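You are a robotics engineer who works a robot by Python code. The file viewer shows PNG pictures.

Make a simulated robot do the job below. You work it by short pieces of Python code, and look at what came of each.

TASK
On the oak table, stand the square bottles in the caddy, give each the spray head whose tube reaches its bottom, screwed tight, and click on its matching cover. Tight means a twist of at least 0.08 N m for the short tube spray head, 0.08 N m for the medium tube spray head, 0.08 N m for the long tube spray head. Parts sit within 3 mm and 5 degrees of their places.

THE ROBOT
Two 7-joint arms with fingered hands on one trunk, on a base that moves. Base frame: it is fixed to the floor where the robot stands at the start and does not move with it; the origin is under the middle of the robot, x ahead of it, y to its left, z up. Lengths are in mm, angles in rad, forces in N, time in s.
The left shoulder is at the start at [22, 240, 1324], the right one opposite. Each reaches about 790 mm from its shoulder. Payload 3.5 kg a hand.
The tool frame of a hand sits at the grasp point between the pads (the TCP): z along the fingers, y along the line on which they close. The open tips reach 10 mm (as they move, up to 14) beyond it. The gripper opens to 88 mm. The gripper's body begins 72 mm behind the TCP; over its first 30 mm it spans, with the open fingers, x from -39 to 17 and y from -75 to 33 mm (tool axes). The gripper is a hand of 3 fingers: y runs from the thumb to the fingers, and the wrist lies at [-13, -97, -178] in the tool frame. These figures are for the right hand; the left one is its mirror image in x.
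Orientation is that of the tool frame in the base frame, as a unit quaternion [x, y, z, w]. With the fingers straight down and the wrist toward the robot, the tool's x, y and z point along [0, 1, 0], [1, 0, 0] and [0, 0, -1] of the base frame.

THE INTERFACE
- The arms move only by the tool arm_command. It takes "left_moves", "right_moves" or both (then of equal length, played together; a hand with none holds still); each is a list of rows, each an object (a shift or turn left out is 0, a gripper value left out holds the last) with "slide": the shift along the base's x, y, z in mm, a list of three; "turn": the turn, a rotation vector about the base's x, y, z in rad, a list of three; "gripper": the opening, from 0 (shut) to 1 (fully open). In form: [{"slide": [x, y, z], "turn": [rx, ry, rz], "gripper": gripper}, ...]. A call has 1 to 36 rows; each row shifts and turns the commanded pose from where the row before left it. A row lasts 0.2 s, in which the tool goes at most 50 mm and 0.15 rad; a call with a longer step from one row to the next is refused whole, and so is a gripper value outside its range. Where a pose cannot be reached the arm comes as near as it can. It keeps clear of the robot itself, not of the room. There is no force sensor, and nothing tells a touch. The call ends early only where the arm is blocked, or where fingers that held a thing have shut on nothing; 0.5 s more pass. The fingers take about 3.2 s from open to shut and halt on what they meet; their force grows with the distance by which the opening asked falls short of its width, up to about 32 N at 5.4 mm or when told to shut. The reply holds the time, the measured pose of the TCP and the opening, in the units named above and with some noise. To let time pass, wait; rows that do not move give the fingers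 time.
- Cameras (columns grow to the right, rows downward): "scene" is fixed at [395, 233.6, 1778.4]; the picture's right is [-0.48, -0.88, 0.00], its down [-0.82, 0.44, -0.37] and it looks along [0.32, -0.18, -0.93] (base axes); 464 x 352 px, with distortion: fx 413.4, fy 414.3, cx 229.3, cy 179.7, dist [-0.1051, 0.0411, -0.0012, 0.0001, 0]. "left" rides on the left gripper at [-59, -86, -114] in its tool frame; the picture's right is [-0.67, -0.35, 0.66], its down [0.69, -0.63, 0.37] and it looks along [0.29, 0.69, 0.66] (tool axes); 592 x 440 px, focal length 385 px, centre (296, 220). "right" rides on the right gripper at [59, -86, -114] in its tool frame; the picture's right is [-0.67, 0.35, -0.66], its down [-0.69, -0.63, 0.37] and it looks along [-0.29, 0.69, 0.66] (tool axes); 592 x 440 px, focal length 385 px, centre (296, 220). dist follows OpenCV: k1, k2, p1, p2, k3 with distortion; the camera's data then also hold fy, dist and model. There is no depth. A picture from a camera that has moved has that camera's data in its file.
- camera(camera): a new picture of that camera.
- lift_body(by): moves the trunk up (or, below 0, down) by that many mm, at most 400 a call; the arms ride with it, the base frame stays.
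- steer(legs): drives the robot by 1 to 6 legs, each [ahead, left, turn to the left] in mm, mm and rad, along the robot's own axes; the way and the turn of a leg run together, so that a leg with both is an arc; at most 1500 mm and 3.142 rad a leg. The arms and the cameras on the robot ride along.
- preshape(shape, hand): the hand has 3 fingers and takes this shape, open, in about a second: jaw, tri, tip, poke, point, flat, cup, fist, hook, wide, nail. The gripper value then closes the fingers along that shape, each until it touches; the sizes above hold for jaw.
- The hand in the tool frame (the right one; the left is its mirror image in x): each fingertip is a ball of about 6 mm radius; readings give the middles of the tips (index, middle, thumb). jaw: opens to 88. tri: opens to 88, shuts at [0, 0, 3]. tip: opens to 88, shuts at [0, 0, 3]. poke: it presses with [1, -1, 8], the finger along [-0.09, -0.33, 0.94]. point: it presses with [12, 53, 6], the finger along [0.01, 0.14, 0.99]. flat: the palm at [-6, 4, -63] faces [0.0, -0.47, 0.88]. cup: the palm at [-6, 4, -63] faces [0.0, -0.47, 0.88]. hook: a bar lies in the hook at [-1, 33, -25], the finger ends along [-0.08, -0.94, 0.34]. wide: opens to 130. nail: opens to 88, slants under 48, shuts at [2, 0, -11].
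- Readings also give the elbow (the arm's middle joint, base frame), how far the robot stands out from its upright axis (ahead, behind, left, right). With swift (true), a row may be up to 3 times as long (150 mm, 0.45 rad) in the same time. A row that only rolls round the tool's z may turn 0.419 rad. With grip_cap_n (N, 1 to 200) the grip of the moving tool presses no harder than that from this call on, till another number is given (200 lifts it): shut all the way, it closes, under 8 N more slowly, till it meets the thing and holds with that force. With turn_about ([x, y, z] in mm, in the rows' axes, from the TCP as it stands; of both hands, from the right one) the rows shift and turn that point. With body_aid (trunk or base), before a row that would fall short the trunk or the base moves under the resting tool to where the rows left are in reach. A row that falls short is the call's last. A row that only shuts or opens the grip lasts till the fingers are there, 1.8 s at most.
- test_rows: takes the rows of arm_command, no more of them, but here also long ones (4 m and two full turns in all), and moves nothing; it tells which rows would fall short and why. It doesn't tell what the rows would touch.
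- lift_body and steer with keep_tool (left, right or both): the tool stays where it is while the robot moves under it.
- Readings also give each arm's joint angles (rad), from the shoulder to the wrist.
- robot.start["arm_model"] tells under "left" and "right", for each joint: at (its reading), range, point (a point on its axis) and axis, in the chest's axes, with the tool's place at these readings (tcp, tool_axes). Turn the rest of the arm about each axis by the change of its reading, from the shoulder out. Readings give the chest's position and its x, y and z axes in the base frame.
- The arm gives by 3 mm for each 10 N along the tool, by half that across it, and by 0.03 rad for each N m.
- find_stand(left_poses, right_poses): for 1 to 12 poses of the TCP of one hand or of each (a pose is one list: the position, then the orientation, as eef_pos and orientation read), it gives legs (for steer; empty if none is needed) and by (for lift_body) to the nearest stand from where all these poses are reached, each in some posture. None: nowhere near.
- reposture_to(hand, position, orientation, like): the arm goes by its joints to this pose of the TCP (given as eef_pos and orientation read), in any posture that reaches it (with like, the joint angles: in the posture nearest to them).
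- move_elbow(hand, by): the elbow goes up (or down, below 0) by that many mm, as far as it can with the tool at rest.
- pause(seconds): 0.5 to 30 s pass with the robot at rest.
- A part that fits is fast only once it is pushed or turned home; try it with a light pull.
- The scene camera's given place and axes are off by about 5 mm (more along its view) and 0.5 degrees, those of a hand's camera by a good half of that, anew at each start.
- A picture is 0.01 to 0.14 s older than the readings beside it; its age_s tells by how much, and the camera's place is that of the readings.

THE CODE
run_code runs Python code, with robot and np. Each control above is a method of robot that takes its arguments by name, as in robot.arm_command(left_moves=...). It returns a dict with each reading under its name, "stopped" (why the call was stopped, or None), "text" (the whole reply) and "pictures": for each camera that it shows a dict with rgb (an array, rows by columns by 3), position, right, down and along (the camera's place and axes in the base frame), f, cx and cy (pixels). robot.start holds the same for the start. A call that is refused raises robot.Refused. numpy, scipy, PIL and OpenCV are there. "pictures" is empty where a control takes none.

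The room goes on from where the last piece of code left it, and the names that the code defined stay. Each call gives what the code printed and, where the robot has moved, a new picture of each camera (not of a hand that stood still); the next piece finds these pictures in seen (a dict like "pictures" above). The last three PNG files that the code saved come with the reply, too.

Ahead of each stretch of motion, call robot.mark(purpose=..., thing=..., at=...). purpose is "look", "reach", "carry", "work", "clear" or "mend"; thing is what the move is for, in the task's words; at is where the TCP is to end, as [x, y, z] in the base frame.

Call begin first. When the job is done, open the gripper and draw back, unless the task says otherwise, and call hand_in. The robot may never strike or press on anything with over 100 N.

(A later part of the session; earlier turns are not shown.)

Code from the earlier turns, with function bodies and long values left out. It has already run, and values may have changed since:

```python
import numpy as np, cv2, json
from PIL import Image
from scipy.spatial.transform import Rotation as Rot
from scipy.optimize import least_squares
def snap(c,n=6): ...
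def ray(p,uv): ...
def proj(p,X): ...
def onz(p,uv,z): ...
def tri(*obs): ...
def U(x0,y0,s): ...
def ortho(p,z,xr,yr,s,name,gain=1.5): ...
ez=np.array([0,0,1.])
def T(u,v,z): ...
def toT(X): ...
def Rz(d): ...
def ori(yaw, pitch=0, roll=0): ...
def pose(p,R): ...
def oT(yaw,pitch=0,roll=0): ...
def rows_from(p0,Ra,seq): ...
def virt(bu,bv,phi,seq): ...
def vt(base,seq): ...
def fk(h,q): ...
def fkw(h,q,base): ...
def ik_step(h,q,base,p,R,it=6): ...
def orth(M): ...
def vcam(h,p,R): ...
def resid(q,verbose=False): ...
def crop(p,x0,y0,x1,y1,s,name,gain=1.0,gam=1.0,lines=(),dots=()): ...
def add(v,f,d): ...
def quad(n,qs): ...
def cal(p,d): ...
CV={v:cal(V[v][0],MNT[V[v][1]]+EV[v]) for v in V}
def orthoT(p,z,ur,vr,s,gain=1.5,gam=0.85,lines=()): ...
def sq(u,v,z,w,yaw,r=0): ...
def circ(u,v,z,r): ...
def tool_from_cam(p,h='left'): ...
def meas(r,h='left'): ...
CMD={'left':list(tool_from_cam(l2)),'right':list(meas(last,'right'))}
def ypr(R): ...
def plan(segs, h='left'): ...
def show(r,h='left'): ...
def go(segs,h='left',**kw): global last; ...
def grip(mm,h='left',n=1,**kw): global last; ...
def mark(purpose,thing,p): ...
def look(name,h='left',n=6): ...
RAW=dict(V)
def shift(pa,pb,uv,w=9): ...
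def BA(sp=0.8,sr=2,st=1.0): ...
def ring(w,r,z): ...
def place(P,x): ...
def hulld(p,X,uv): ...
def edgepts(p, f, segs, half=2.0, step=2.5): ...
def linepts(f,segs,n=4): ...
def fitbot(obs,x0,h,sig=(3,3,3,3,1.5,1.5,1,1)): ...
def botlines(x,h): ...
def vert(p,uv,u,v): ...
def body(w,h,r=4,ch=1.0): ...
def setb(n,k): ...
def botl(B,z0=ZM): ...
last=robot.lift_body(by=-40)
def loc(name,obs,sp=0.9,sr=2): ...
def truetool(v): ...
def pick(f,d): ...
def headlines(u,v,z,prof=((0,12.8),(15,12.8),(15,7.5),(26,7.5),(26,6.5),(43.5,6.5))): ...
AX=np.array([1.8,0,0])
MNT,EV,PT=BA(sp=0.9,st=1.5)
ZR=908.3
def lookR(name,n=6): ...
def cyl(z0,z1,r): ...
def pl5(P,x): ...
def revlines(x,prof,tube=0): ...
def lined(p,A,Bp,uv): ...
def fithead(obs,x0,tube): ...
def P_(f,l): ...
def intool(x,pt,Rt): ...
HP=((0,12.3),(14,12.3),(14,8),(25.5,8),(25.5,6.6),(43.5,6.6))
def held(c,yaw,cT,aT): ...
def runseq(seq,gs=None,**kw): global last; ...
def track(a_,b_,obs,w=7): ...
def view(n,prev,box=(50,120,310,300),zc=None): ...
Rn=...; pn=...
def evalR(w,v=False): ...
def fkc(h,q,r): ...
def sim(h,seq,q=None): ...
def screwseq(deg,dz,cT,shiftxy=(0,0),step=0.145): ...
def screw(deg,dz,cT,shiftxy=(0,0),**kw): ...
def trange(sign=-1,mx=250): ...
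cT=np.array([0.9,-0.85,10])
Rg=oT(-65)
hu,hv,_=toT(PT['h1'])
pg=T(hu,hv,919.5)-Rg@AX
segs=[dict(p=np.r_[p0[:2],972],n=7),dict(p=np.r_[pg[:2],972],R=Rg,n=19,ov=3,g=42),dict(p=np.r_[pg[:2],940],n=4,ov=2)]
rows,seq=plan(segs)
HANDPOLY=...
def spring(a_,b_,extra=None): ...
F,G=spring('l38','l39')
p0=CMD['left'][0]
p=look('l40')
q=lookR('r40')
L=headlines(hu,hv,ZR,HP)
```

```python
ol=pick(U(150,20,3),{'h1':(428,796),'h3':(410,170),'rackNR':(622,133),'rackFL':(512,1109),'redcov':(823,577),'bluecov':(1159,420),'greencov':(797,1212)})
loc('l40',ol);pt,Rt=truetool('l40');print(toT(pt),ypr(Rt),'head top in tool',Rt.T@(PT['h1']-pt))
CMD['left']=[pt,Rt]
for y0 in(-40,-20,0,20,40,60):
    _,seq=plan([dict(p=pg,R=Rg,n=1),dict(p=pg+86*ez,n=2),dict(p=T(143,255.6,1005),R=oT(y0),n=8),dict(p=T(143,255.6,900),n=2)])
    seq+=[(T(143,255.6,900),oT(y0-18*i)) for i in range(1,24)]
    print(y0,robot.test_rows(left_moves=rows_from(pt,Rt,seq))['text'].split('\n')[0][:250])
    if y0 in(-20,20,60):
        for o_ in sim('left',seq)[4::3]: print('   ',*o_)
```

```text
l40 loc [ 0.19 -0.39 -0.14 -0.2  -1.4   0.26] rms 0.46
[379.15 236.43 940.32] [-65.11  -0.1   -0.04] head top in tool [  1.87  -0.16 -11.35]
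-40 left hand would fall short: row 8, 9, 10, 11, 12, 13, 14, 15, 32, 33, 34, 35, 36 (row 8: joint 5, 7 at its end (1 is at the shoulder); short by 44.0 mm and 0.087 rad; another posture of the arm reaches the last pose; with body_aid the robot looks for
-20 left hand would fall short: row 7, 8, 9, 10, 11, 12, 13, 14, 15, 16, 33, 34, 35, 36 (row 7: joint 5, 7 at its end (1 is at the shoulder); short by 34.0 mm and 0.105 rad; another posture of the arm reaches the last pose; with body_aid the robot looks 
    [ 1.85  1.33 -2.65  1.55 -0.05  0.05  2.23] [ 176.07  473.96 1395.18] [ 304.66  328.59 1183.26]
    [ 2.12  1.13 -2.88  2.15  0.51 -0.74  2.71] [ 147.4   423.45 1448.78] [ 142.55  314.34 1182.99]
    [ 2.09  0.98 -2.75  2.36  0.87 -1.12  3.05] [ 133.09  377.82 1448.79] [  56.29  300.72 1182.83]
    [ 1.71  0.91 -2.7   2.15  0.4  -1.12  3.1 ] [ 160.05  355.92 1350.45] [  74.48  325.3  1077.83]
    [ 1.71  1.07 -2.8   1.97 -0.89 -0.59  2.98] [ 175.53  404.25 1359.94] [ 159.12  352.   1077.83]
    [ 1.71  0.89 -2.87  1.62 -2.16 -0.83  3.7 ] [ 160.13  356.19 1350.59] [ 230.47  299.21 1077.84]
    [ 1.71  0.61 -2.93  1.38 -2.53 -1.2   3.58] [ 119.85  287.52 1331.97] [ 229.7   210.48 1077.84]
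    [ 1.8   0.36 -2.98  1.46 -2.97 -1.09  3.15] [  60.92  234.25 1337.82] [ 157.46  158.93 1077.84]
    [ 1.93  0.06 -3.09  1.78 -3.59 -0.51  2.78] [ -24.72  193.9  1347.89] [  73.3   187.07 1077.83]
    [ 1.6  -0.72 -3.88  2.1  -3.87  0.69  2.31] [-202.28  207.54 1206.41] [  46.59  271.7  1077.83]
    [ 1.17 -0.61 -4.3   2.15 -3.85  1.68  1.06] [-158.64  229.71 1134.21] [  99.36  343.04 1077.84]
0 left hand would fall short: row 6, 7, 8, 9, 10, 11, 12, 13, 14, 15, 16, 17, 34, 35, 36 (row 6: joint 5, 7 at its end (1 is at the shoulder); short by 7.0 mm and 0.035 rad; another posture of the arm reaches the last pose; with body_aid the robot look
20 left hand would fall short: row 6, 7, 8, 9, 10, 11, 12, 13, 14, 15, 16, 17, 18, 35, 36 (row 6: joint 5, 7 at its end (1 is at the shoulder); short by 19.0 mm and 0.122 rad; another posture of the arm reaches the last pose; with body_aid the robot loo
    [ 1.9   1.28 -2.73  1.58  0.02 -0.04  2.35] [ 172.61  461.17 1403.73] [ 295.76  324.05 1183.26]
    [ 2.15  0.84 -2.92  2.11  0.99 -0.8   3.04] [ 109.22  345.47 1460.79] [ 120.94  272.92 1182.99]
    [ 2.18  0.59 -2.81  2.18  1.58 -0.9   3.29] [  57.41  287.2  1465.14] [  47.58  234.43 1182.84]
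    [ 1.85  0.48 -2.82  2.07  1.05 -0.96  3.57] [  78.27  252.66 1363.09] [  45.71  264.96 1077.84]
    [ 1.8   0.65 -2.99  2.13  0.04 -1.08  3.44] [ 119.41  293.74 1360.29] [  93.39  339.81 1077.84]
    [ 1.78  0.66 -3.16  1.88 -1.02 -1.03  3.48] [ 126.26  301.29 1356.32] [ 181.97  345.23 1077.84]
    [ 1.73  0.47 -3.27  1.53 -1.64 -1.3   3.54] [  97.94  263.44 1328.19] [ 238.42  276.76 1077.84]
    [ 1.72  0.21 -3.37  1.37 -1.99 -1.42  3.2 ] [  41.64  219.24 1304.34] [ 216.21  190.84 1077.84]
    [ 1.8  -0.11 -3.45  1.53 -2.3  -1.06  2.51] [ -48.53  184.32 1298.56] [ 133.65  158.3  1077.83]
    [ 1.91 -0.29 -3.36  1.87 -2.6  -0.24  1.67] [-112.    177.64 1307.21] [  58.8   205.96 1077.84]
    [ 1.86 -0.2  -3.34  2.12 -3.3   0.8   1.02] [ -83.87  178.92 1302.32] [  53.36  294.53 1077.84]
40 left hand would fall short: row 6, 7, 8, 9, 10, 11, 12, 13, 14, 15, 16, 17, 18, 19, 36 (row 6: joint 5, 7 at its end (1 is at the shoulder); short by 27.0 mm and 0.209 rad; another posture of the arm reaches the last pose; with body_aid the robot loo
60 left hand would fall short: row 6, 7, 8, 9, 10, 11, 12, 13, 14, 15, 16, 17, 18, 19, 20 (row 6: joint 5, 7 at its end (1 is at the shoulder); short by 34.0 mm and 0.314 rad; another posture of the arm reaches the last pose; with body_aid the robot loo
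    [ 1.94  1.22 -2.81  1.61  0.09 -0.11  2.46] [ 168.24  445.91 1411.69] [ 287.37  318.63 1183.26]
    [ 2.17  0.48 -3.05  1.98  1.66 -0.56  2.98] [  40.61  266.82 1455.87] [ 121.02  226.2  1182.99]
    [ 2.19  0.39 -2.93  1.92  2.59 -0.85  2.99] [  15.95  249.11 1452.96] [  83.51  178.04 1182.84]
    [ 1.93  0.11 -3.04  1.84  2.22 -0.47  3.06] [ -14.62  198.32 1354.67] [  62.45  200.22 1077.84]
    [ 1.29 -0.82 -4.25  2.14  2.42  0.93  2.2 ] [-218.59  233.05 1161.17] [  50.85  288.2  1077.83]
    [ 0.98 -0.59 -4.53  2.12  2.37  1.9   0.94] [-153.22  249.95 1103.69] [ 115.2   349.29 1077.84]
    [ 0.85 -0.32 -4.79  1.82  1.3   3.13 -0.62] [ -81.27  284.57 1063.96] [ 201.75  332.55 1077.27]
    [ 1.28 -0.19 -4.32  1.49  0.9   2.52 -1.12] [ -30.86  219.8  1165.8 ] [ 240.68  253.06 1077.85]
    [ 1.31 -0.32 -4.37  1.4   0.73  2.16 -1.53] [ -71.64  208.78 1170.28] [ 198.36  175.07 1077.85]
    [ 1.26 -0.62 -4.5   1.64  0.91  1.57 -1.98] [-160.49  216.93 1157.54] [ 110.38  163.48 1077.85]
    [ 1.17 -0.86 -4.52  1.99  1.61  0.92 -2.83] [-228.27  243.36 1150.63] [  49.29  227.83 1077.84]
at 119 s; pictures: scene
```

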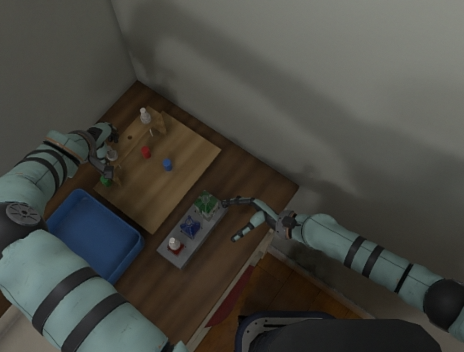

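```python
def jpath(qa,qb,ptsT,n=11):
    for s in np.linspace(0,1,n):
        p_,R_,P,_=fkc('left',qa+(qb-qa)*s,last);print(round(s,1),'tcp',toT(p_).round(),'ypr',ypr(orth(R_)).round(),'pts',toT(np.array(ptsT)@R_.T+p_).round().tolist(),'elbow',toT(P[3]).round())
qa=sim('left',[(pg+50*ez,Rg),(pg+100*ez,Rg)])[-1][0]
for tgt,yw in((T(150,255,1010),5),(T(190,250,1020),-15)):
    qb=sim('left',[(tgt,oT(yw))]*3,q=[0.15,0.4,-0.15,2.15,0.75,-2.4,1.9])[-1][0];print(qa,qb)
    jpath(qa,qb,[(0,0,82),(-59,-86,-114)])
```

```text
[ 1.75  1.34 -2.51  1.34 -0.13  0.32  2.04] [ 0.21  0.12  0.01  2.25  0.77 -2.84  2.06]
0.0 tcp [ 379.  237. 1020.] ypr [-65.  -0.   0.] pts [[379.0, 237.0, 938.0], [289.0, 290.0, 1133.0]] elbow [ 181.  476. 1378.]
0.1 tcp [323. 139. 992.] ypr [-70.   8.   2.] pts [[330.0, 129.0, 911.0], [230.0, 212.0, 1091.0]] elbow [ 185.  440. 1348.]
0.2 tcp [248.  60. 973.] ypr [-72.  15.   2.] pts [[257.0, 40.0, 894.0], [155.0, 149.0, 1058.0]] elbow [ 184.  411. 1309.]
0.3 tcp [168.   6. 970.] ypr [-71.  22.  -1.] pts [[177.0, -23.0, 894.0], [73.0, 102.0, 1045.0]] elbow [ 176.  389. 1264.]
0.4 tcp [100. -25. 983.] ypr [-66.  26.  -5.] pts [[109.0, -61.0, 910.0], [1.0, 71.0, 1052.0]] elbow [ 162.  375. 1216.]
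0.5 tcp [  56.  -34. 1007.] ypr [-59.  28. -10.] pts [[65.0, -74.0, 936.0], [-51.0, 53.0, 1077.0]] elbow [ 142.  371. 1168.]
0.6 tcp [  42.  -22. 1034.] ypr [-49.  26. -15.] pts [[51.0, -62.0, 963.0], [-72.0, 48.0, 1111.0]] elbow [ 116.  374. 1121.]
0.7 tcp [  56.   10. 1052.] ypr [-36.  21. -17.] pts [[66.0, -26.0, 978.0], [-62.0, 55.0, 1141.0]] elbow [  84.  385. 1079.]
0.8 tcp [  88.   66. 1053.] ypr [-22.  14. -16.] pts [[98.0, 38.0, 977.0], [-26.0, 78.0, 1157.0]] elbow [  47.  402. 1042.]
0.9 tcp [ 125.  147. 1038.] ypr [ -8.   6. -10.] pts [[132.0, 132.0, 957.0], [23.0, 122.0, 1150.0]] elbow [   6.  424. 1013.]
1.0 tcp [ 150.  255. 1010.] ypr [ 5. -0.  0.] pts [[150.0, 255.0, 928.0], [69.0, 189.0, 1124.0]] elbow [-40. 448. 992.]
[ 1.75  1.34 -2.51  1.34 -0.13  0.32  2.04] [ 0.2   0.45  0.04  2.23  0.99 -2.49  1.74]
0.0 tcp [ 379.  237. 1020.] ypr [-65.  -0.   0.] pts [[379.0, 237.0, 938.0], [289.0, 290.0, 1133.0]] elbow [ 181.  476. 1378.]
0.1 tcp [330. 149. 996.] ypr [-69.   8.   1.] pts [[335.0, 139.0, 915.0], [238.0, 222.0, 1097.0]] elbow [ 186.  450. 1349.]
0.2 tcp [269.  80. 981.] ypr [-70.  15.   0.] pts [[276.0, 61.0, 902.0], [175.0, 165.0, 1070.0]] elbow [ 187.  429. 1315.]
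0.3 tcp [207.  32. 978.] ypr [-68.  20.  -2.] pts [[215.0, 5.0, 900.0], [111.0, 122.0, 1058.0]] elbow [ 184.  414. 1276.]
0.4 tcp [155.   4. 985.] ypr [-64.  22.  -5.] pts [[162.0, -27.0, 909.0], [54.0, 92.0, 1062.0]] elbow [ 177.  407. 1234.]
0.5 tcp [ 119.   -4. 1000.] ypr [-58.  23.  -8.] pts [[127.0, -36.0, 925.0], [14.0, 76.0, 1079.0]] elbow [ 165.  407. 1191.]
0.6 tcp [ 105.    7. 1017.] ypr [-51.  21. -11.] pts [[112.0, -24.0, 941.0], [-5.0, 73.0, 1103.0]] elbow [ 149.  414. 1149.]
0.7 tcp [ 111.   37. 1031.] ypr [-42.  16. -11.] pts [[118.0, 9.0, 953.0], [-1.0, 83.0, 1126.0]] elbow [ 128.  428. 1110.]
0.8 tcp [ 133.   86. 1036.] ypr [-33.  11. -10.] pts [[138.0, 65.0, 957.0], [22.0, 109.0, 1141.0]] elbow [ 102.  448. 1074.]
0.9 tcp [ 163.  157. 1032.] ypr [-24.   5.  -6.] pts [[166.0, 145.0, 951.0], [56.0, 153.0, 1144.0]] elbow [  71.  473. 1044.]
1.0 tcp [ 190.  250. 1020.] ypr [-15.  -0.   0.] pts [[190.0, 250.0, 938.0], [92.0, 215.0, 1134.0]] elbow [  36.  503. 1019.]
at 119 s; pictures: none, as the robot has not moved
```

```python
def selfmotion(q,p_,R_,zend=1080,step=0.04,verbose=True):
    q=np.array(q,float);prev=None;out=[]
    for i in range(400):
        p1,R1,P,A=fkc('left',q,last);J=np.r_[np.cross(A,p1-P).T/300,A.T];n=np.linalg.svd(J)[2][-1]
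        if prev is None:
            dz=fkc('left',q+1e-3*n,last)[2][3][2]-P[3][2];n=-n if dz>0 else n
        elif n@prev<0:n=-n
        prev=n;out.append((q.copy(),toT(P[3]),np.degrees(np.arccos(abs(A[4]@A[6])))))
        if P[3][2]<zend:break
        q=sim('left',[(p_,R_)],q+step*n)[0][0]
    if verbose:
        for o_ in out[::12]+out[-1:]: print('   ',o_[0],o_[1].round(),round(o_[2],1))
        print('   min bend',min(o_[2] for o_ in out).round(1))
    return out
print('here');selfmotion(last['left_joint angles'],pt,Rt,1100)
_,seq=plan([dict(p=pg,R=Rg,n=1),dict(p=pg+86*ez,n=3),dict(p=T(143,255.6,1005),R=oT(-65),n=10),dict(p=T(143,255.6,970),n=2)])
res=sim('left',seq)
for i in(0,3,6,8,10,15):
    print(i,toT(seq[i][0]));selfmotion(res[i][0],*seq[i],1100)
```

```text
here
    [ 1.41  1.28 -2.24  1.22 -0.05  0.25  1.92] [ 191.  469. 1316.] 12.5
    [ 1.32  1.31 -2.07  1.21 -0.4   0.28  2.18] [ 192.  482. 1304.] 13.7
    [ 1.21  1.33 -1.88  1.21 -0.75  0.32  2.42] [ 192.  495. 1292.] 15.7
    [ 1.06  1.35 -1.63  1.22 -1.07  0.39  2.6 ] [ 191.  510. 1276.] 19.4
    [ 0.88  1.34 -1.32  1.21 -1.36  0.5   2.7 ] [ 188.  524. 1254.] 24.9
    [ 0.7   1.29 -0.99  1.21 -1.61  0.64  2.73] [ 182.  536. 1226.] 31.8
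    [ 0.54  1.2  -0.66  1.2  -1.85  0.81  2.68] [ 172.  542. 1193.] 40.0
    [ 0.44  1.07 -0.36  1.19 -2.11  1.    2.59] [ 158.  540. 1156.] 49.1
    [ 0.4   0.91 -0.08  1.19 -2.37  1.19  2.45] [ 140.  526. 1120.] 58.3
    [ 0.4   0.79  0.09  1.19 -2.54  1.32  2.34] [ 127.  510. 1100.] 64.1
   min bend 12.5
0 [379.16 236.59 919.5 ]
    [ 1.31  1.25 -2.15  1.16 -0.03  0.26  1.87] [ 192.  467. 1295.] 12.8
    [ 1.23  1.28 -2.    1.16 -0.38  0.27  2.14] [ 192.  479. 1286.] 13.2
    [ 1.13  1.3  -1.81  1.17 -0.74  0.31  2.39] [ 192.  492. 1274.] 15.1
    [ 0.99  1.31 -1.57  1.17 -1.07  0.38  2.57] [ 190.  506. 1258.] 18.8
    [ 0.82  1.29 -1.27  1.16 -1.37  0.49  2.68] [ 186.  520. 1236.] 24.3
    [ 0.65  1.24 -0.94  1.16 -1.63  0.64  2.69] [ 178.  532. 1208.] 31.4
    [ 0.51  1.14 -0.62  1.15 -1.88  0.8   2.65] [ 167.  537. 1176.] 39.6
    [ 0.43  1.   -0.31  1.15 -2.14  0.99  2.54] [ 151.  533. 1140.] 48.6
    [ 0.39  0.84 -0.03  1.14 -2.41  1.18  2.4 ] [ 132.  517. 1107.] 57.5
    [ 0.39  0.8   0.03  1.14 -2.47  1.22  2.36] [ 127.  512. 1100.] 59.7
   min bend 12.8
3 [ 379.16  236.59 1005.5 ]
    [ 1.68  1.34 -2.46  1.32 -0.11  0.3   2.02] [ 184.  475. 1367.] 15.1
    [ 1.6   1.39 -2.29  1.33 -0.46  0.32  2.29] [ 186.  490. 1357.] 15.9
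    [ 1.47  1.43 -2.08  1.33 -0.8   0.37  2.51] [ 188.  505. 1343.] 18.3
    [ 1.3   1.46 -1.8   1.34 -1.09  0.45  2.67] [ 188.  521. 1325.] 22.3
    [ 1.08  1.47 -1.48  1.34 -1.34  0.56  2.76] [ 188.  535. 1303.] 27.6
    [ 0.86  1.44 -1.13  1.33 -1.55  0.68  2.79] [ 186.  547. 1277.] 33.8
    [ 0.66  1.37 -0.79  1.32 -1.76  0.84  2.77] [ 181.  554. 1245.] 41.2
    [ 0.51  1.25 -0.47  1.32 -1.99  1.02  2.7 ] [ 173.  555. 1207.] 50.0
    [ 0.44  1.09 -0.19  1.31 -2.24  1.22  2.58] [ 161.  546. 1167.] 59.7
    [ 0.42  0.92  0.06  1.31 -2.51  1.43  2.43] [ 146.  525. 1129.] 69.2
    [ 0.45  0.74  0.28  1.31 -2.79  1.62  2.24] [ 128.  493. 1100.] 77.8
    [ 0.46  0.73  0.3   1.31 -2.81  1.64  2.22] [ 127.  490. 1098.] 78.5
   min bend 15.1
6 [ 330.49  240.51 1005.4 ]
    [ 1.83  1.38 -2.59  1.58 -0.1   0.11  2.12] [ 177.  488. 1392.] 5.2
    [ 1.8   1.4  -2.53  1.58 -0.45  0.11  2.44] [ 178.  494. 1387.] 5.7
    [ 1.75  1.44 -2.45  1.58 -0.81  0.14  2.74] [ 180.  503. 1381.] 7.0
    [ 1.66  1.48 -2.29  1.59 -1.15  0.2   3.  ] [ 181.  517. 1370.] 10.2
    [ 1.46  1.54 -2.01  1.6  -1.42  0.32  3.13] [ 182.  535. 1350.] 15.7
    [ 1.2   1.56 -1.66  1.6  -1.59  0.44  3.15] [ 183.  552. 1328.] 21.6
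    [ 0.93  1.55 -1.3   1.6  -1.71  0.56  3.14] [ 181.  565. 1305.] 27.5
    [ 0.68  1.5  -0.95  1.59 -1.83  0.69  3.09] [ 178.  576. 1276.] 34.2
    [ 0.47  1.4  -0.61  1.58 -1.98  0.87  3.01] [ 172.  584. 1239.] 42.6
    [ 0.33  1.25 -0.31  1.57 -2.18  1.08  2.88] [ 161.  584. 1193.] 52.8
    [ 0.28  1.05 -0.07  1.57 -2.4   1.31  2.71] [ 144.  572. 1145.] 63.6
    [ 0.29  0.85  0.14  1.57 -2.64  1.53  2.51] [ 124.  545. 1102.] 73.9
    [ 0.29  0.84  0.16  1.57 -2.66  1.55  2.5 ] [ 122.  542. 1099.] 74.7
   min bend 5.2
8 [ 261.08  246.1  1005.25]
    [ 2.    1.39 -2.75  1.88 -0.03 -0.16  2.21] [ 168.  494. 1417.] 7.8
    [ 1.97  1.43 -2.68  1.88  0.28 -0.16  1.86] [ 170.  504. 1410.] 8.1
    [ 1.91  1.48 -2.59  1.89  0.6  -0.19  1.52] [ 172.  517. 1401.] 9.4
    [ 1.8   1.54 -2.43  1.89  0.89 -0.25  1.2 ] [ 174.  533. 1387.] 12.4
    [ 1.59  1.61 -2.15  1.9   1.09 -0.34  0.98] [ 175.  552. 1367.] 17.1
    [ 1.31  1.64 -1.81  1.91  1.2  -0.44  0.86] [ 175.  568. 1347.] 21.8
    [ 1.02  1.65 -1.45  1.91  1.27 -0.53  0.79] [ 174.  581. 1327.] 26.3
    [ 0.73  1.62 -1.09  1.9   1.32 -0.63  0.74] [ 172.  593. 1305.] 31.2
    [ 0.45  1.55 -0.73  1.89  1.36 -0.76  0.69] [ 168.  604. 1274.] 37.7
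    [ 0.24  1.39 -0.4   1.88  1.39 -0.97  0.63] [ 158.  614. 1226.] 47.5
    [ 0.14  1.15 -0.12  1.87  1.38 -1.25  0.57] [ 138.  610. 1160.] 60.7
    [ 0.14  0.89  0.09  1.87  1.36 -1.53  0.51] [ 109.  585. 1099.] 73.5
   min bend 7.8
10 [ 191.67  251.68 1005.1 ]
    [ 2.09  1.37 -2.82  2.14  0.07 -0.42  2.27] [ 162.  491. 1430.] 21.0
    [ 1.99  1.48 -2.67  2.15  0.33 -0.44  1.93] [ 168.  519. 1411.] 21.7
    [ 1.83  1.58 -2.44  2.15  0.57 -0.49  1.64] [ 171.  544. 1390.] 24.0
    [ 1.58  1.65 -2.14  2.17  0.74 -0.55  1.45] [ 172.  564. 1368.] 27.1
    [ 1.3   1.68 -1.8   2.17  0.85 -0.61  1.32] [ 171.  579. 1350.] 30.1
    [ 1.    1.68 -1.45  2.17  0.95 -0.67  1.23] [ 170.  590. 1332.] 33.0
    [ 0.7   1.66 -1.1   2.17  1.03 -0.74  1.15] [ 168.  602. 1312.] 36.4
    [ 0.41  1.59 -0.75  2.16  1.11 -0.84  1.06] [ 164.  614. 1284.] 41.2
    [ 0.18  1.45 -0.43  2.14  1.19 -1.    0.95] [ 155.  627. 1239.] 49.2
    [ 0.05  1.21 -0.16  2.14  1.25 -1.26  0.84] [ 133.  630. 1171.] 61.2
    [ 0.03  0.91  0.04  2.13  1.29 -1.55  0.73] [  96.  611. 1097.] 74.8
    [ 0.03  0.91  0.04  2.13  1.29 -1.55  0.73] [  96.  611. 1097.] 74.8
   min bend 20.9
15 [143.  255.6 970. ]
    [ 1.88  1.32 -2.69  2.25  0.08 -0.69  2.39] [ 174.  472. 1400.] 33.9
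    [ 1.72  1.46 -2.46  2.26  0.27 -0.69  2.09] [ 180.  511. 1376.] 33.9
    [ 1.49  1.55 -2.16  2.27  0.43 -0.71  1.85] [ 181.  540. 1352.] 35.3
    [ 1.21  1.59 -1.83  2.28  0.55 -0.75  1.69] [ 180.  561. 1330.] 37.2
    [ 0.92  1.6  -1.49  2.28  0.66 -0.8   1.55] [ 177.  579. 1308.] 39.4
    [ 0.64  1.58 -1.15  2.28  0.76 -0.86  1.43] [ 172.  595. 1285.] 42.2
    [ 0.36  1.5  -0.81  2.27  0.86 -0.94  1.3 ] [ 164.  611. 1253.] 46.3
    [ 0.13  1.36 -0.5   2.25  0.97 -1.08  1.14] [ 147.  628. 1206.] 52.8
    [-0.01  1.12 -0.24  2.24  1.06 -1.29  0.96] [ 114.  636. 1141.] 62.6
    [-0.05  0.94 -0.12  2.24  1.09 -1.43  0.85] [  87.  631. 1100.] 69.2
   min bend 33.7
at 119 s; pictures: none, as the robot has not moved
```

```python
plift=pg+96*ez
qa=sim('left',[(pg+50*ez,Rg),(plift,Rg)])[-1][0]
for tgt,yw in((T(190,252,1010),-65),(T(190,252,1010),-45)):
    q0=sim('left',[(tgt,oT(yw))]*3,q=[1.83,1.58,-2.44,2.15,0.57,-0.49,1.64])[-1][0]
    out=selfmotion(q0,tgt,oT(yw),1150,verbose=False)
    for qb,el,_ in out[::14]:
        PP=np.array([fkc('left',qa+(qb-qa)*s,last)[0] for s in np.linspace(0,1,21)]);tl=max(np.degrees(np.arccos(min(1,-fkc('left',qa+(qb-qa)*s,last)[1][2,2]))) for s in np.linspace(0,1,11))
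        d=(tgt-plift)/np.linalg.norm(tgt-plift);dev=np.linalg.norm(np.cross(PP-plift,d),axis=1).max()
        sv=CMD['left'];CMD['left']=[tgt,oT(yw)];_,seq=plan([dict(p=T(143,255.6,987),R=oT(10),n=14),dict(p=T(143,255.6,900),R=oT(25),n=6)]);CMD['left']=sv
        rs=sim('left',seq,qb)
        print(yw,qb,'dev',dev.round(),'zmin',PP[:,2].min().round(),'vmin',toT(PP)[:,1].min().round(),'tilt',round(tl),'| then',rs[13][0],rs[-1][0],rs[-1][1].round())
```

```text
-65 [ 1.86  1.59 -2.46  2.17  0.59 -0.49  1.62] dev 17.0 zmin 1007.0 vmin 226.0 tilt 5 | then [ 1.72  1.12 -2.21  2.23  1.48 -1.64  3.24] [ 1.51  0.91 -2.2   1.97  1.53 -1.57  3.44] [ 166.  358. 1305.]
-65 [ 1.56  1.66 -2.09  2.18  0.78 -0.57  1.41] dev 26.0 zmin 1002.0 vmin 220.0 tilt 7 | then [ 1.52  1.2  -1.97  2.24  1.51 -1.82  3.22] [ 1.35  0.99 -1.99  1.98  1.53 -1.76  3.43] [ 178.  390. 1277.]
-65 [ 1.22  1.69 -1.69  2.19  0.9  -0.64  1.29] dev 38.0 zmin 993.0 vmin 212.0 tilt 9 | then [ 1.27  1.24 -1.66  2.25  1.55 -2.02  3.21] [ 1.13  1.04 -1.71  1.98  1.53 -1.97  3.42] [ 182.  424. 1238.]
-65 [ 0.87  1.69 -1.29  2.19  1.   -0.71  1.19] dev 51.0 zmin 984.0 vmin 202.0 tilt 11 | then [ 0.99  1.23 -1.33  2.24  1.6  -2.24  3.21] [ 0.89  1.04 -1.41  1.98  1.54 -2.2   3.41] [ 176.  456. 1195.]
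-65 [ 0.52  1.64 -0.88  2.17  1.09 -0.8   1.1 ] dev 67.0 zmin 974.0 vmin 190.0 tilt 13 | then [ 0.75  1.16 -1.04  2.24  1.65 -2.46  3.23] [ 0.67  0.98 -1.12  1.98  1.54 -2.42  3.4 ] [ 160.  481. 1151.]
-65 [ 0.22  1.5  -0.49  2.16  1.18 -0.97  0.99] dev 92.0 zmin 964.0 vmin 167.0 tilt 14 | then [ 0.58  1.07 -0.82  2.23  1.72 -2.69  3.27] [ 0.5   0.89 -0.89  1.97  1.52 -2.62  3.38] [ 136.  498. 1111.]
-65 [ 0.06  1.23 -0.17  2.15  1.26 -1.25  0.86] dev 137.0 zmin 957.0 vmin 123.0 tilt 15 | then [ 0.46  0.97 -0.67  2.22  1.85 -2.96  3.38] [ 0.31  0.69 -0.61  1.96  1.46 -2.87  3.32] [  87.  510. 1056.]
-45 [ 1.76  1.55 -2.31  2.24  0.73 -0.88  2.03] dev 31.0 zmin 1005.0 vmin 213.0 tilt 7 | then [ 1.72  1.12 -2.21  2.23  1.48 -1.64  3.24] [ 1.51  0.91 -2.2   1.97  1.53 -1.58  3.44] [ 166.  359. 1305.]
-45 [ 1.43  1.62 -1.91  2.25  0.83 -0.96  1.89] dev 40.0 zmin 998.0 vmin 207.0 tilt 10 | then [ 1.47  1.22 -1.91  2.24  1.52 -1.87  3.22] [ 1.31  1.01 -1.93  1.98  1.53 -1.8   3.43] [ 179.  398. 1269.]
-45 [ 1.08  1.64 -1.5   2.26  0.91 -1.04  1.8 ] dev 52.0 zmin 988.0 vmin 198.0 tilt 11 | then [ 1.18  1.25 -1.56  2.25  1.56 -2.09  3.21] [ 1.06  1.05 -1.62  1.98  1.53 -2.04  3.42] [ 181.  435. 1226.]
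-45 [ 0.73  1.6  -1.09  2.25  0.98 -1.12  1.71] dev 67.0 zmin 979.0 vmin 186.0 tilt 13 | then [ 0.91  1.21 -1.23  2.24  1.61 -2.31  3.22] [ 0.82  1.03 -1.31  1.98  1.54 -2.27  3.41] [ 172.  465. 1180.]
-45 [ 0.4   1.5  -0.68  2.24  1.05 -1.25  1.6 ] dev 89.0 zmin 968.0 vmin 168.0 tilt 15 | then [ 0.68  1.13 -0.96  2.24  1.67 -2.54  3.24] [ 0.61  0.95 -1.04  1.97  1.53 -2.49  3.4 ] [ 152.  488. 1137.]
-45 [ 0.16  1.28 -0.33  2.22  1.11 -1.46  1.45] dev 128.0 zmin 958.0 vmin 131.0 tilt 16 | then [ 0.52  1.02 -0.74  2.23  1.77 -2.81  3.31] [ 0.42  0.82 -0.78  1.96  1.51 -2.72  3.37] [ 119.  505. 1089.]
at 119 s; pictures: none, as the robot has not moved
```

```python
pg=T(hu,hv,919.3)-Rg@np.array([1.3,-0.4,0])
go([dict(p=pg,R=Rg,n=4,g=35)])
grip(0,grip_cap_n=12)
assert 13<last['left_gripper_width']<24
look('l41',n=2)
mark('carry','medium tube spray head',T(143,255.6,899))
go([dict(p=pg+96*ez,n=7)])
tgt=T(190,252,1012)
qb=sim('left',[(tgt,Rg)]*3,q=[1.22,1.69,-1.69,2.19,0.9,-0.64,1.29])[-1][0]
qa=np.array(last['left_joint angles'])
tipp=np.array([toT((lambda o:o[0]+o[1]@[0,0,82])(fkc('left',qa+(qb-qa)*s,last))) for s in np.linspace(0,1,11)]);print(tipp.round().tolist())
assert tipp[tipp[:,0]>345][:,2].min()>915 and tipp[:,0].min()>178 and tipp[:,1].min()>170
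last=robot.reposture_to(hand='left',position=[float(x) for x in tgt],orientation=[float(x) for x in Rot.from_matrix(Rg).as_quat()],like=[float(x) for x in qb])
CMD['left']=[tgt,Rg];show(last)
out=selfmotion(last['left_joint angles'],tgt,Rg,1010)
_,seq=plan([dict(p=T(143,255.6,987),R=oT(5),n=14),dict(p=T(143,255.6,900),R=oT(25),n=6)])
for qb,el,_ in out[::-1][:40:8]:
    rs=sim('left',seq,qb);print(el.round(),rs[13][0],rs[-1][0],rs[-1][1].round())
```

```text
t 120.3 stopped None | T [380.9  236.72 918.9 ] ypr [-65.25  -0.15  -0.06] | cmd [379.79 236.44 919.3 ] [-65.  -0.   0.] | w 34.9
  tips [[-4.5, 23.3, 3.7], [8.9, 24.2, 3.0], [-0.3, -24.3, 2.3]] q [1.321, 1.25, -2.164, 1.168, -0.031, 0.257, 1.874] elbow [ 191.65  469.09 1298.6 ] chest [163.3, 115.3, 1280.7]
t 122.2 stopped None | T [380.94 236.82 919.1 ] ypr [-65.25  -0.15  -0.06] | cmd [379.79 236.44 919.3 ] [-65.  -0.   0.] | w 17.6
  tips [[-4.6, 14.1, 3.4], [10.3, 11.7, 3.1], [-0.1, -17.7, 2.0]] q [1.321, 1.25, -2.164, 1.168, -0.031, 0.257, 1.876] elbow [ 191.65  469.09 1298.6 ] chest [163.4, 115.3, 1280.7]
t 124.1 stopped None | T [ 379.96  234.96 1015.5 ] ypr [-65.25  -0.15  -0.06] | cmd [ 379.79  236.44 1015.3 ] [-65.  -0.   0.] | w 16.1
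  tips [[-6.1, 12.7, 2.8], [10.3, 11.7, 3.1], [-0.7, -16.0, 1.8]] q [1.71, 1.361, -2.443, 1.34, -0.262, 0.318, 2.147] elbow [ 183.92  478.94 1371.3 ] chest [163.3, 115.0, 1280.4]
[[378.0, 236.0, 935.0], [357.0, 219.0, 927.0], [339.0, 205.0, 923.0], [321.0, 196.0, 921.0], [305.0, 192.0, 921.0], [288.0, 192.0, 921.0], [271.0, 196.0, 922.0], [253.0, 205.0, 923.0], [234.0, 217.0, 925.0], [213.0, 233.0, 927.0], [190.0, 252.0, 930.0]]
Traceback (most recent call last):
  File "code72", line 14, in <module>
    last=robot.reposture_to(hand='left',position=[float(x) for x in tgt],orientation=[float(x) for x in Rot.from_matrix(Rg).as_quat()],like=[float(x) for x in qb])
Refused: it found no way there; nothing moved
at 124 s; pictures: scene, left
```

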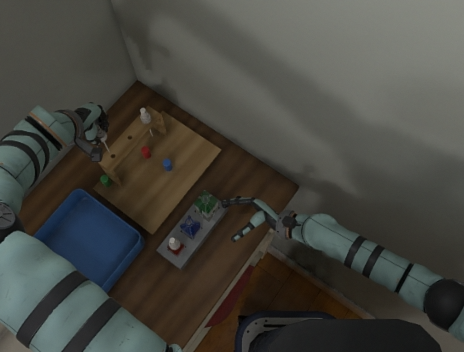

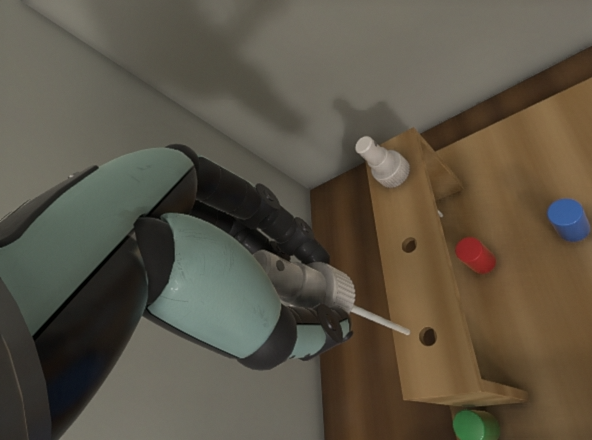

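```python
p0=CMD['left'][0]
for yw in(-65,-72,-80,-88,-96):
    _,seq=plan([dict(p=T(190,252,1005),R=oT(yw),n=10)])
    rs=sim('left',seq);print(yw,'min q3',min(o_[0][2] for o_ in rs).round(2),[round(float(o_[0][5]),2) for o_ in rs],rs[-1][0])
    seq+=[(T(190,252,1005),oT(y)) for y in np.linspace(yw,40,15)[1:]]
    print('    ',robot.test_rows(left_moves=rows_from(*CMD['left'],seq))['text'].split('\n')[0][:170])
```

```text
-65 min q3 -2.89 [0.3, 0.24, 0.16, 0.05, -0.06, -0.18, -0.28, -0.36, -0.42, -0.44] [ 2.12  1.32 -2.89  2.14 -0.05 -0.44  2.43]
     left hand would fall short: row 11, 12, 13, 14, 15, 16, 17, 18, 19, 20, 21, 22, 23, 24 (row 11: joint 5, 7 at its end (1 is at the shoulder); short by 1.0 mm and 0.052 ra
-72 min q3 -2.85 [0.3, 0.26, 0.18, 0.1, -0.0, -0.1, -0.18, -0.25, -0.3, -0.32] [ 2.1   1.37 -2.85  2.11 -0.16 -0.32  2.33]
     left hand would fall short: row 12, 13, 14, 15, 16, 17, 18, 19, 20, 21, 22, 23, 24 (row 12: joint 5, 7 at its end (1 is at the shoulder); short by 2.0 mm and 0.07 rad; an
-80 min q3 -2.79 [0.31, 0.27, 0.21, 0.15, 0.07, -0.0, -0.07, -0.12, -0.16, -0.17] [ 2.06  1.43 -2.79  2.07 -0.28 -0.17  2.22]
     left hand would fall short: row 13, 14, 15, 16, 17, 18, 19, 20, 21, 22, 23, 24 (row 13: joint 5, 7 at its end (1 is at the shoulder); short by 2.0 mm and 0.105 rad; anoth
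-88 min q3 -2.69 [0.31, 0.28, 0.24, 0.2, 0.15, 0.1, 0.05, 0.02, -0.0, -0.01] [ 1.99  1.49 -2.69  2.02 -0.39 -0.01  2.1 ]
     left hand would fall short: row 14, 15, 16, 17, 18, 19, 20, 21, 22, 23, 24 (row 14: joint 5, 7 at its end (1 is at the shoulder); short by 1.0 mm and 0.175 rad; another p
-96 min q3 -2.56 [0.32, 0.3, 0.27, 0.25, 0.22, 0.2, 0.18, 0.16, 0.15, 0.15] [ 1.9   1.54 -2.56  1.97 -0.48  0.15  1.96]
     left hand would fall short: row 14, 15, 16, 17, 18, 19, 20, 21, 22, 23, 24 (row 14: joint 5, 7 at its end (1 is at the shoulder); short by 3.0 mm and 0.052 rad; another p
at 124 s; pictures: scene
```

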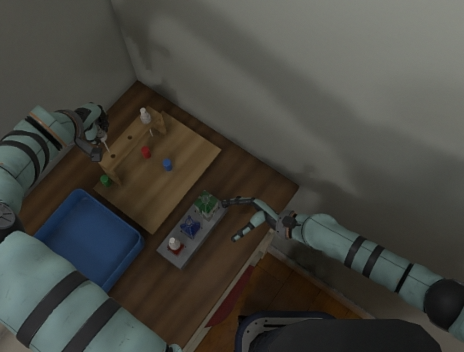

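```python
qa=np.array(last['left_joint angles']);pa,Ra,_,_=fkc('left',qa,last);Ra=orth(Ra)
dp=CMD['left'][0]-pa;dR=CMD['left'][1]@Ra.T
CAND={}
for j,qs in enumerate(([1.56,1.66,-2.09,2.18,0.78,-0.57,1.41],[1.22,1.69,-1.69,2.19,0.9,-0.64,1.29],[0.87,1.69,-1.29,2.19,1.,-0.71,1.19],[0.52,1.64,-0.88,2.17,1.09,-0.8,1.1])):
    qb=sim('left',[(tgt,Rg)]*3,q=qs)[-1][0];seq=[]
    for x in np.linspace(0,1,15)[1:]:
        s=(1-np.cos(np.pi*x))/2;p_,R_,_,_=fkc('left',qa+(qb-qa)*s,last);seq.append((p_+(1-s)*dp,Rot.from_rotvec((1-s)*Rot.from_matrix(dR).as_rotvec()).as_matrix()@orth(R_)))
    CAND[j]=seq;rs=sim('left',seq);print(j,[round(float(o_[0][5]),2) for o_ in rs],rs[-1][0])
    seq=seq+[(tgt,oT(y)) for y in np.linspace(-65,40,16)[1:]]
    print('    ',robot.test_rows(left_moves=rows_from(*CMD['left'],seq))['text'].split('\n')[0][:190])
```

```text
0 [0.31, 0.28, 0.23, 0.16, 0.07, -0.02, -0.12, -0.21, -0.28, -0.34, -0.38, -0.4, -0.41, -0.42] [ 2.11  1.4  -2.82  2.15  0.17 -0.42  2.15]
     left hand would fall short: row 26, 27, 28, 29 (row 26: joint 7 at its end (1 is at the shoulder); short by 1.0 mm and 0.122 rad; another posture of the arm reaches the last pose; with body_
1 [0.31, 0.28, 0.22, 0.14, 0.05, -0.05, -0.15, -0.24, -0.31, -0.36, -0.39, -0.41, -0.42, -0.42] [ 2.08  1.45 -2.76  2.16  0.27 -0.42  2.02]
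     left hand would fall short: row 26, 27, 28, 29 (row 26: joint 7 at its end (1 is at the shoulder); short by 1.0 mm and 0.122 rad; another posture of the arm reaches the last pose; with body_
2 [0.31, 0.27, 0.21, 0.13, 0.03, -0.08, -0.18, -0.27, -0.34, -0.39, -0.41, -0.43, -0.44, -0.44] [ 2.03  1.5  -2.68  2.16  0.39 -0.44  1.87]
     left hand would fall short: row 26, 27, 28, 29 (row 26: joint 7 at its end (1 is at the shoulder); short by 1.0 mm and 0.122 rad; another posture of the arm reaches the last pose; with body_
3 [0.31, 0.27, 0.2, 0.11, 0.0, -0.11, -0.22, -0.31, -0.38, -0.42, -0.44, -0.46, -0.46, -0.46] [ 1.95  1.55 -2.57  2.16  0.52 -0.46  1.71]
     left hand would fall short: row 26, 27, 28, 29 (row 26: joint 7 at its end (1 is at the shoulder); short by 1.0 mm and 0.122 rad; another posture of the arm reaches the last pose; with body_
at 124 s; pictures: scene
```

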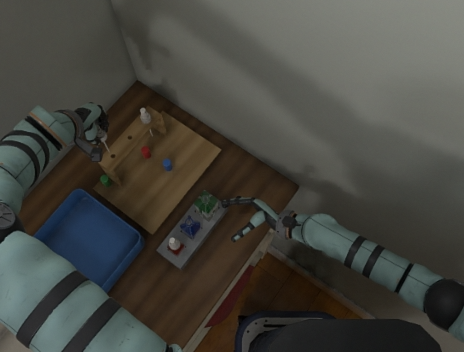

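```python
seq=CAND[2];tipp=np.array([toT(p_+R_@[0,0,82]) for p_,R_ in seq]);print(tipp.round().tolist())
assert tipp[tipp[:,0]>345][:,2].min()>916 and tipp[:,0].min()>178
runseq(seq)
out=selfmotion(last['left_joint angles'],tgt,Rg,1000)
_,seq=plan([dict(p=T(143,255.6,987),R=oT(5),n=14),dict(p=T(143,255.6,900),R=oT(25),n=6)])
for qb,el,_ in out[::-1][:40:8]:
    rs=sim('left',seq,qb);print(el.round(),rs[13][0],rs[-1][0],rs[-1][1].round())
```

```text
[[376.0, 233.0, 931.0], [367.0, 225.0, 927.0], [353.0, 212.0, 921.0], [336.0, 199.0, 915.0], [318.0, 187.0, 912.0], [300.0, 181.0, 912.0], [283.0, 181.0, 913.0], [265.0, 187.0, 916.0], [248.0, 199.0, 918.0], [230.0, 213.0, 922.0], [214.0, 228.0, 925.0], [201.0, 241.0, 927.0], [193.0, 249.0, 929.0], [190.0, 252.0, 930.0]]
t 127.4 stopped None | T [ 190.24  251.53 1012.8 ] ypr [-65.14   0.21  -0.1 ] | cmd [ 190.  252. 1012.] [-65.  -0.  -0.] | w 15.8
  tips [[-4.7, 14.3, 3.1], [9.8, 12.3, 3.6], [-0.7, -16.0, 1.8]] q [1.88, 1.6, -2.464, 2.178, 0.623, -0.492, 1.592] elbow [ 168.34  550.35 1393.9 ] chest [162.6, 116.2, 1280.0]
    [ 1.88  1.6  -2.46  2.18  0.62 -0.49  1.59] [ 167.  551. 1394.] 24.3
    [ 1.62  1.66 -2.15  2.18  0.78 -0.56  1.42] [ 170.  568. 1371.] 27.6
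    [ 1.33  1.69 -1.81  2.19  0.89 -0.62  1.3 ] [ 170.  582. 1353.] 30.7
    [ 1.03  1.7  -1.46  2.19  0.98 -0.68  1.22] [ 169.  593. 1336.] 33.6
    [ 0.72  1.67 -1.11  2.18  1.05 -0.75  1.15] [ 167.  603. 1316.] 36.9
    [ 0.44  1.61 -0.76  2.17  1.13 -0.84  1.07] [ 164.  615. 1290.] 41.5
    [ 0.2   1.48 -0.43  2.16  1.21 -1.01  0.97] [ 156.  627. 1245.] 49.3
    [ 0.06  1.23 -0.16  2.15  1.27 -1.26  0.86] [ 136.  631. 1177.] 61.4
    [ 0.04  0.94  0.03  2.15  1.31 -1.56  0.76] [ 101.  613. 1103.] 75.2
    [ 0.08  0.63  0.2   2.15  1.32 -1.87  0.66] [  56.  568. 1042.] 88.4
    [ 0.16  0.32  0.38  2.15  1.29 -2.16  0.55] [   8.  502. 1004.] 80.3
    [ 0.19  0.25  0.43  2.16  1.28 -2.23  0.52] [ -4. 484. 999.] 78.0
   min bend 24.3
[ -4. 484. 999.] [ 0.17 -0.18  0.14  2.23  0.1  -2.29  1.4 ] [ 0.11 -0.21  0.13  1.94 -0.12 -2.11  1.77] [-138.  424.  988.]
[  28.  532. 1016.] [ 0.16 -0.05  0.06  2.23  0.31 -2.45  1.63] [ 0.1  -0.08  0.02  1.94  0.09 -2.27  1.97] [-108.  447.  982.]
[  60.  573. 1046.] [ 0.15  0.09 -0.02  2.23  0.56 -2.62  1.9 ] [ 0.11  0.07 -0.08  1.94  0.34 -2.44  2.22] [-73. 468. 982.]
[  91.  604. 1086.] [ 0.16  0.23 -0.1   2.23  0.85 -2.81  2.21] [ 0.13  0.22 -0.19  1.94  0.64 -2.62  2.51] [-34. 486. 989.]
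[ 117.  624. 1133.] [ 0.18  0.36 -0.17  2.23  1.23 -3.07  2.6 ] [ 0.17  0.41 -0.34  1.95  1.03 -2.82  2.9 ] [  14.  502. 1007.]
at 127 s; pictures: scene, left
```

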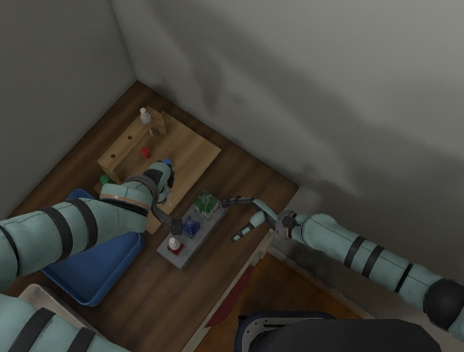

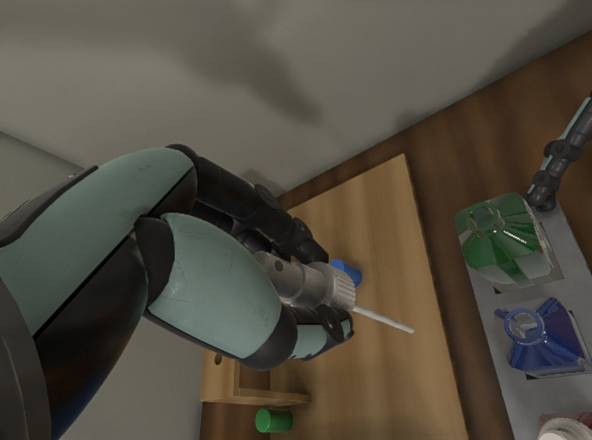

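```python
last=robot.move_elbow(hand='left',by=-350);show(last)
assert last['left_joint angles'][5]<-1 and toT(last['left_elbow'])[2]<1100
Rn=oT(5);pn=T(143,255.6,987)-Rn@np.array([0,-1,0])
go([dict(p=pn,R=Rn,n=14)])
p=look('l42');q=lookR('r42')
crop(p,200,140,592,440,4,'a.png',1.6,0.85,dots=[np.array(list(PT.values()))])
crop(q,0,100,380,440,3.6,'b.png',2.0,0.8,dots=[np.array(list(PT.values()))])
```

```text
t 129.8 stopped None | T [ 190.11  251.48 1012.7 ] ypr [-65.14   0.16  -0.2 ] | cmd [ 190.  252. 1012.] [-65.  -0.  -0.] | w 16.0
  tips [[-5.8, 12.8, 2.9], [8.8, 12.0, 2.9], [-0.7, -16.0, 1.8]] q [0.131, 1.414, -0.326, 2.161, 1.234, -1.075, 0.932] elbow [ 150.38  628.41 1226.6 ] chest [162.2, 116.2, 1280.5]
Traceback (most recent call last):
  File "code76", line 3, in <module>
    assert last['left_joint angles'][5]<-1 and toT(last['left_elbow'])[2]<1100
           ^^^^^^^^^^^^^^^^^^^^^^^^^^^^^^^^^^^^^^^^^^^^^^^^^^^^^^^^^^^^^^^^^^^
AssertionError
at 130 s; pictures: scene
```

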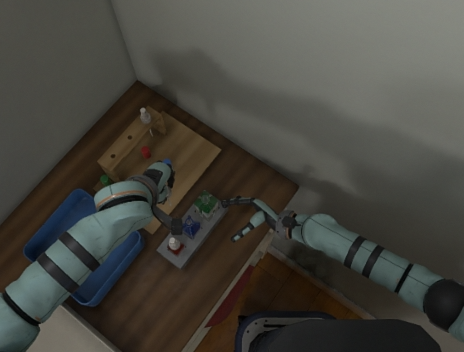

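```python
last=robot.move_elbow(hand='left',by=-180);show(last)
assert last['left_joint angles'][5]<-1 and toT(last['left_elbow'])[2]<1100
Rn=oT(5);pn=T(143,255.6,987)-Rn@np.array([0,-1,0])
go([dict(p=pn,R=Rn,n=14)])
p=look('l42');q=lookR('r42')
crop(p,200,140,592,440,4,'a.png',1.6,0.85,dots=[np.array(list(PT.values()))])
crop(q,0,100,380,440,3.6,'b.png',2.0,0.8,dots=[np.array(list(PT.values()))])
```

```text
t 131.2 stopped None | T [ 189.27  250.88 1012.8 ] ypr [-65.14   0.1   -0.05] | cmd [ 190.  252. 1012.] [-65.  -0.  -0.] | w 16.0
  tips [[-5.8, 12.8, 2.9], [8.8, 12.0, 2.9], [-0.7, -16.0, 1.8]] q [0.072, 0.646, 0.195, 2.155, 1.321, -1.861, 0.668] elbow [  60.38  569.52 1044.4 ] chest [162.1, 114.8, 1281.1]
t 134.5 stopped None | T [144.46 254.14 987.1 ] ypr [ 4.95 -0.    0.  ] | cmd [144.   255.69 987.  ] [ 5. -0.  0.] | w 16.4
  tips [[-4.1, 13.4, 2.3], [8.9, 11.2, 2.5], [0.6, -17.3, 1.2]] q [0.155, 0.063, -0.002, 2.231, 0.504, -2.587, 1.836] elbow [-67.94 455.53 986.  ] chest [161.8, 114.5, 1280.9]
right cam drift px {'cadFR': (1.7, -0.1), 'LNL': (1.2, -0.8), 'MFR': (1.2, -0.6), 'MNL': (1.4, -1.4), 'SNL': (1.9, -1.9)}
at 134 s; pictures: scene, left, a.png, b.png
```

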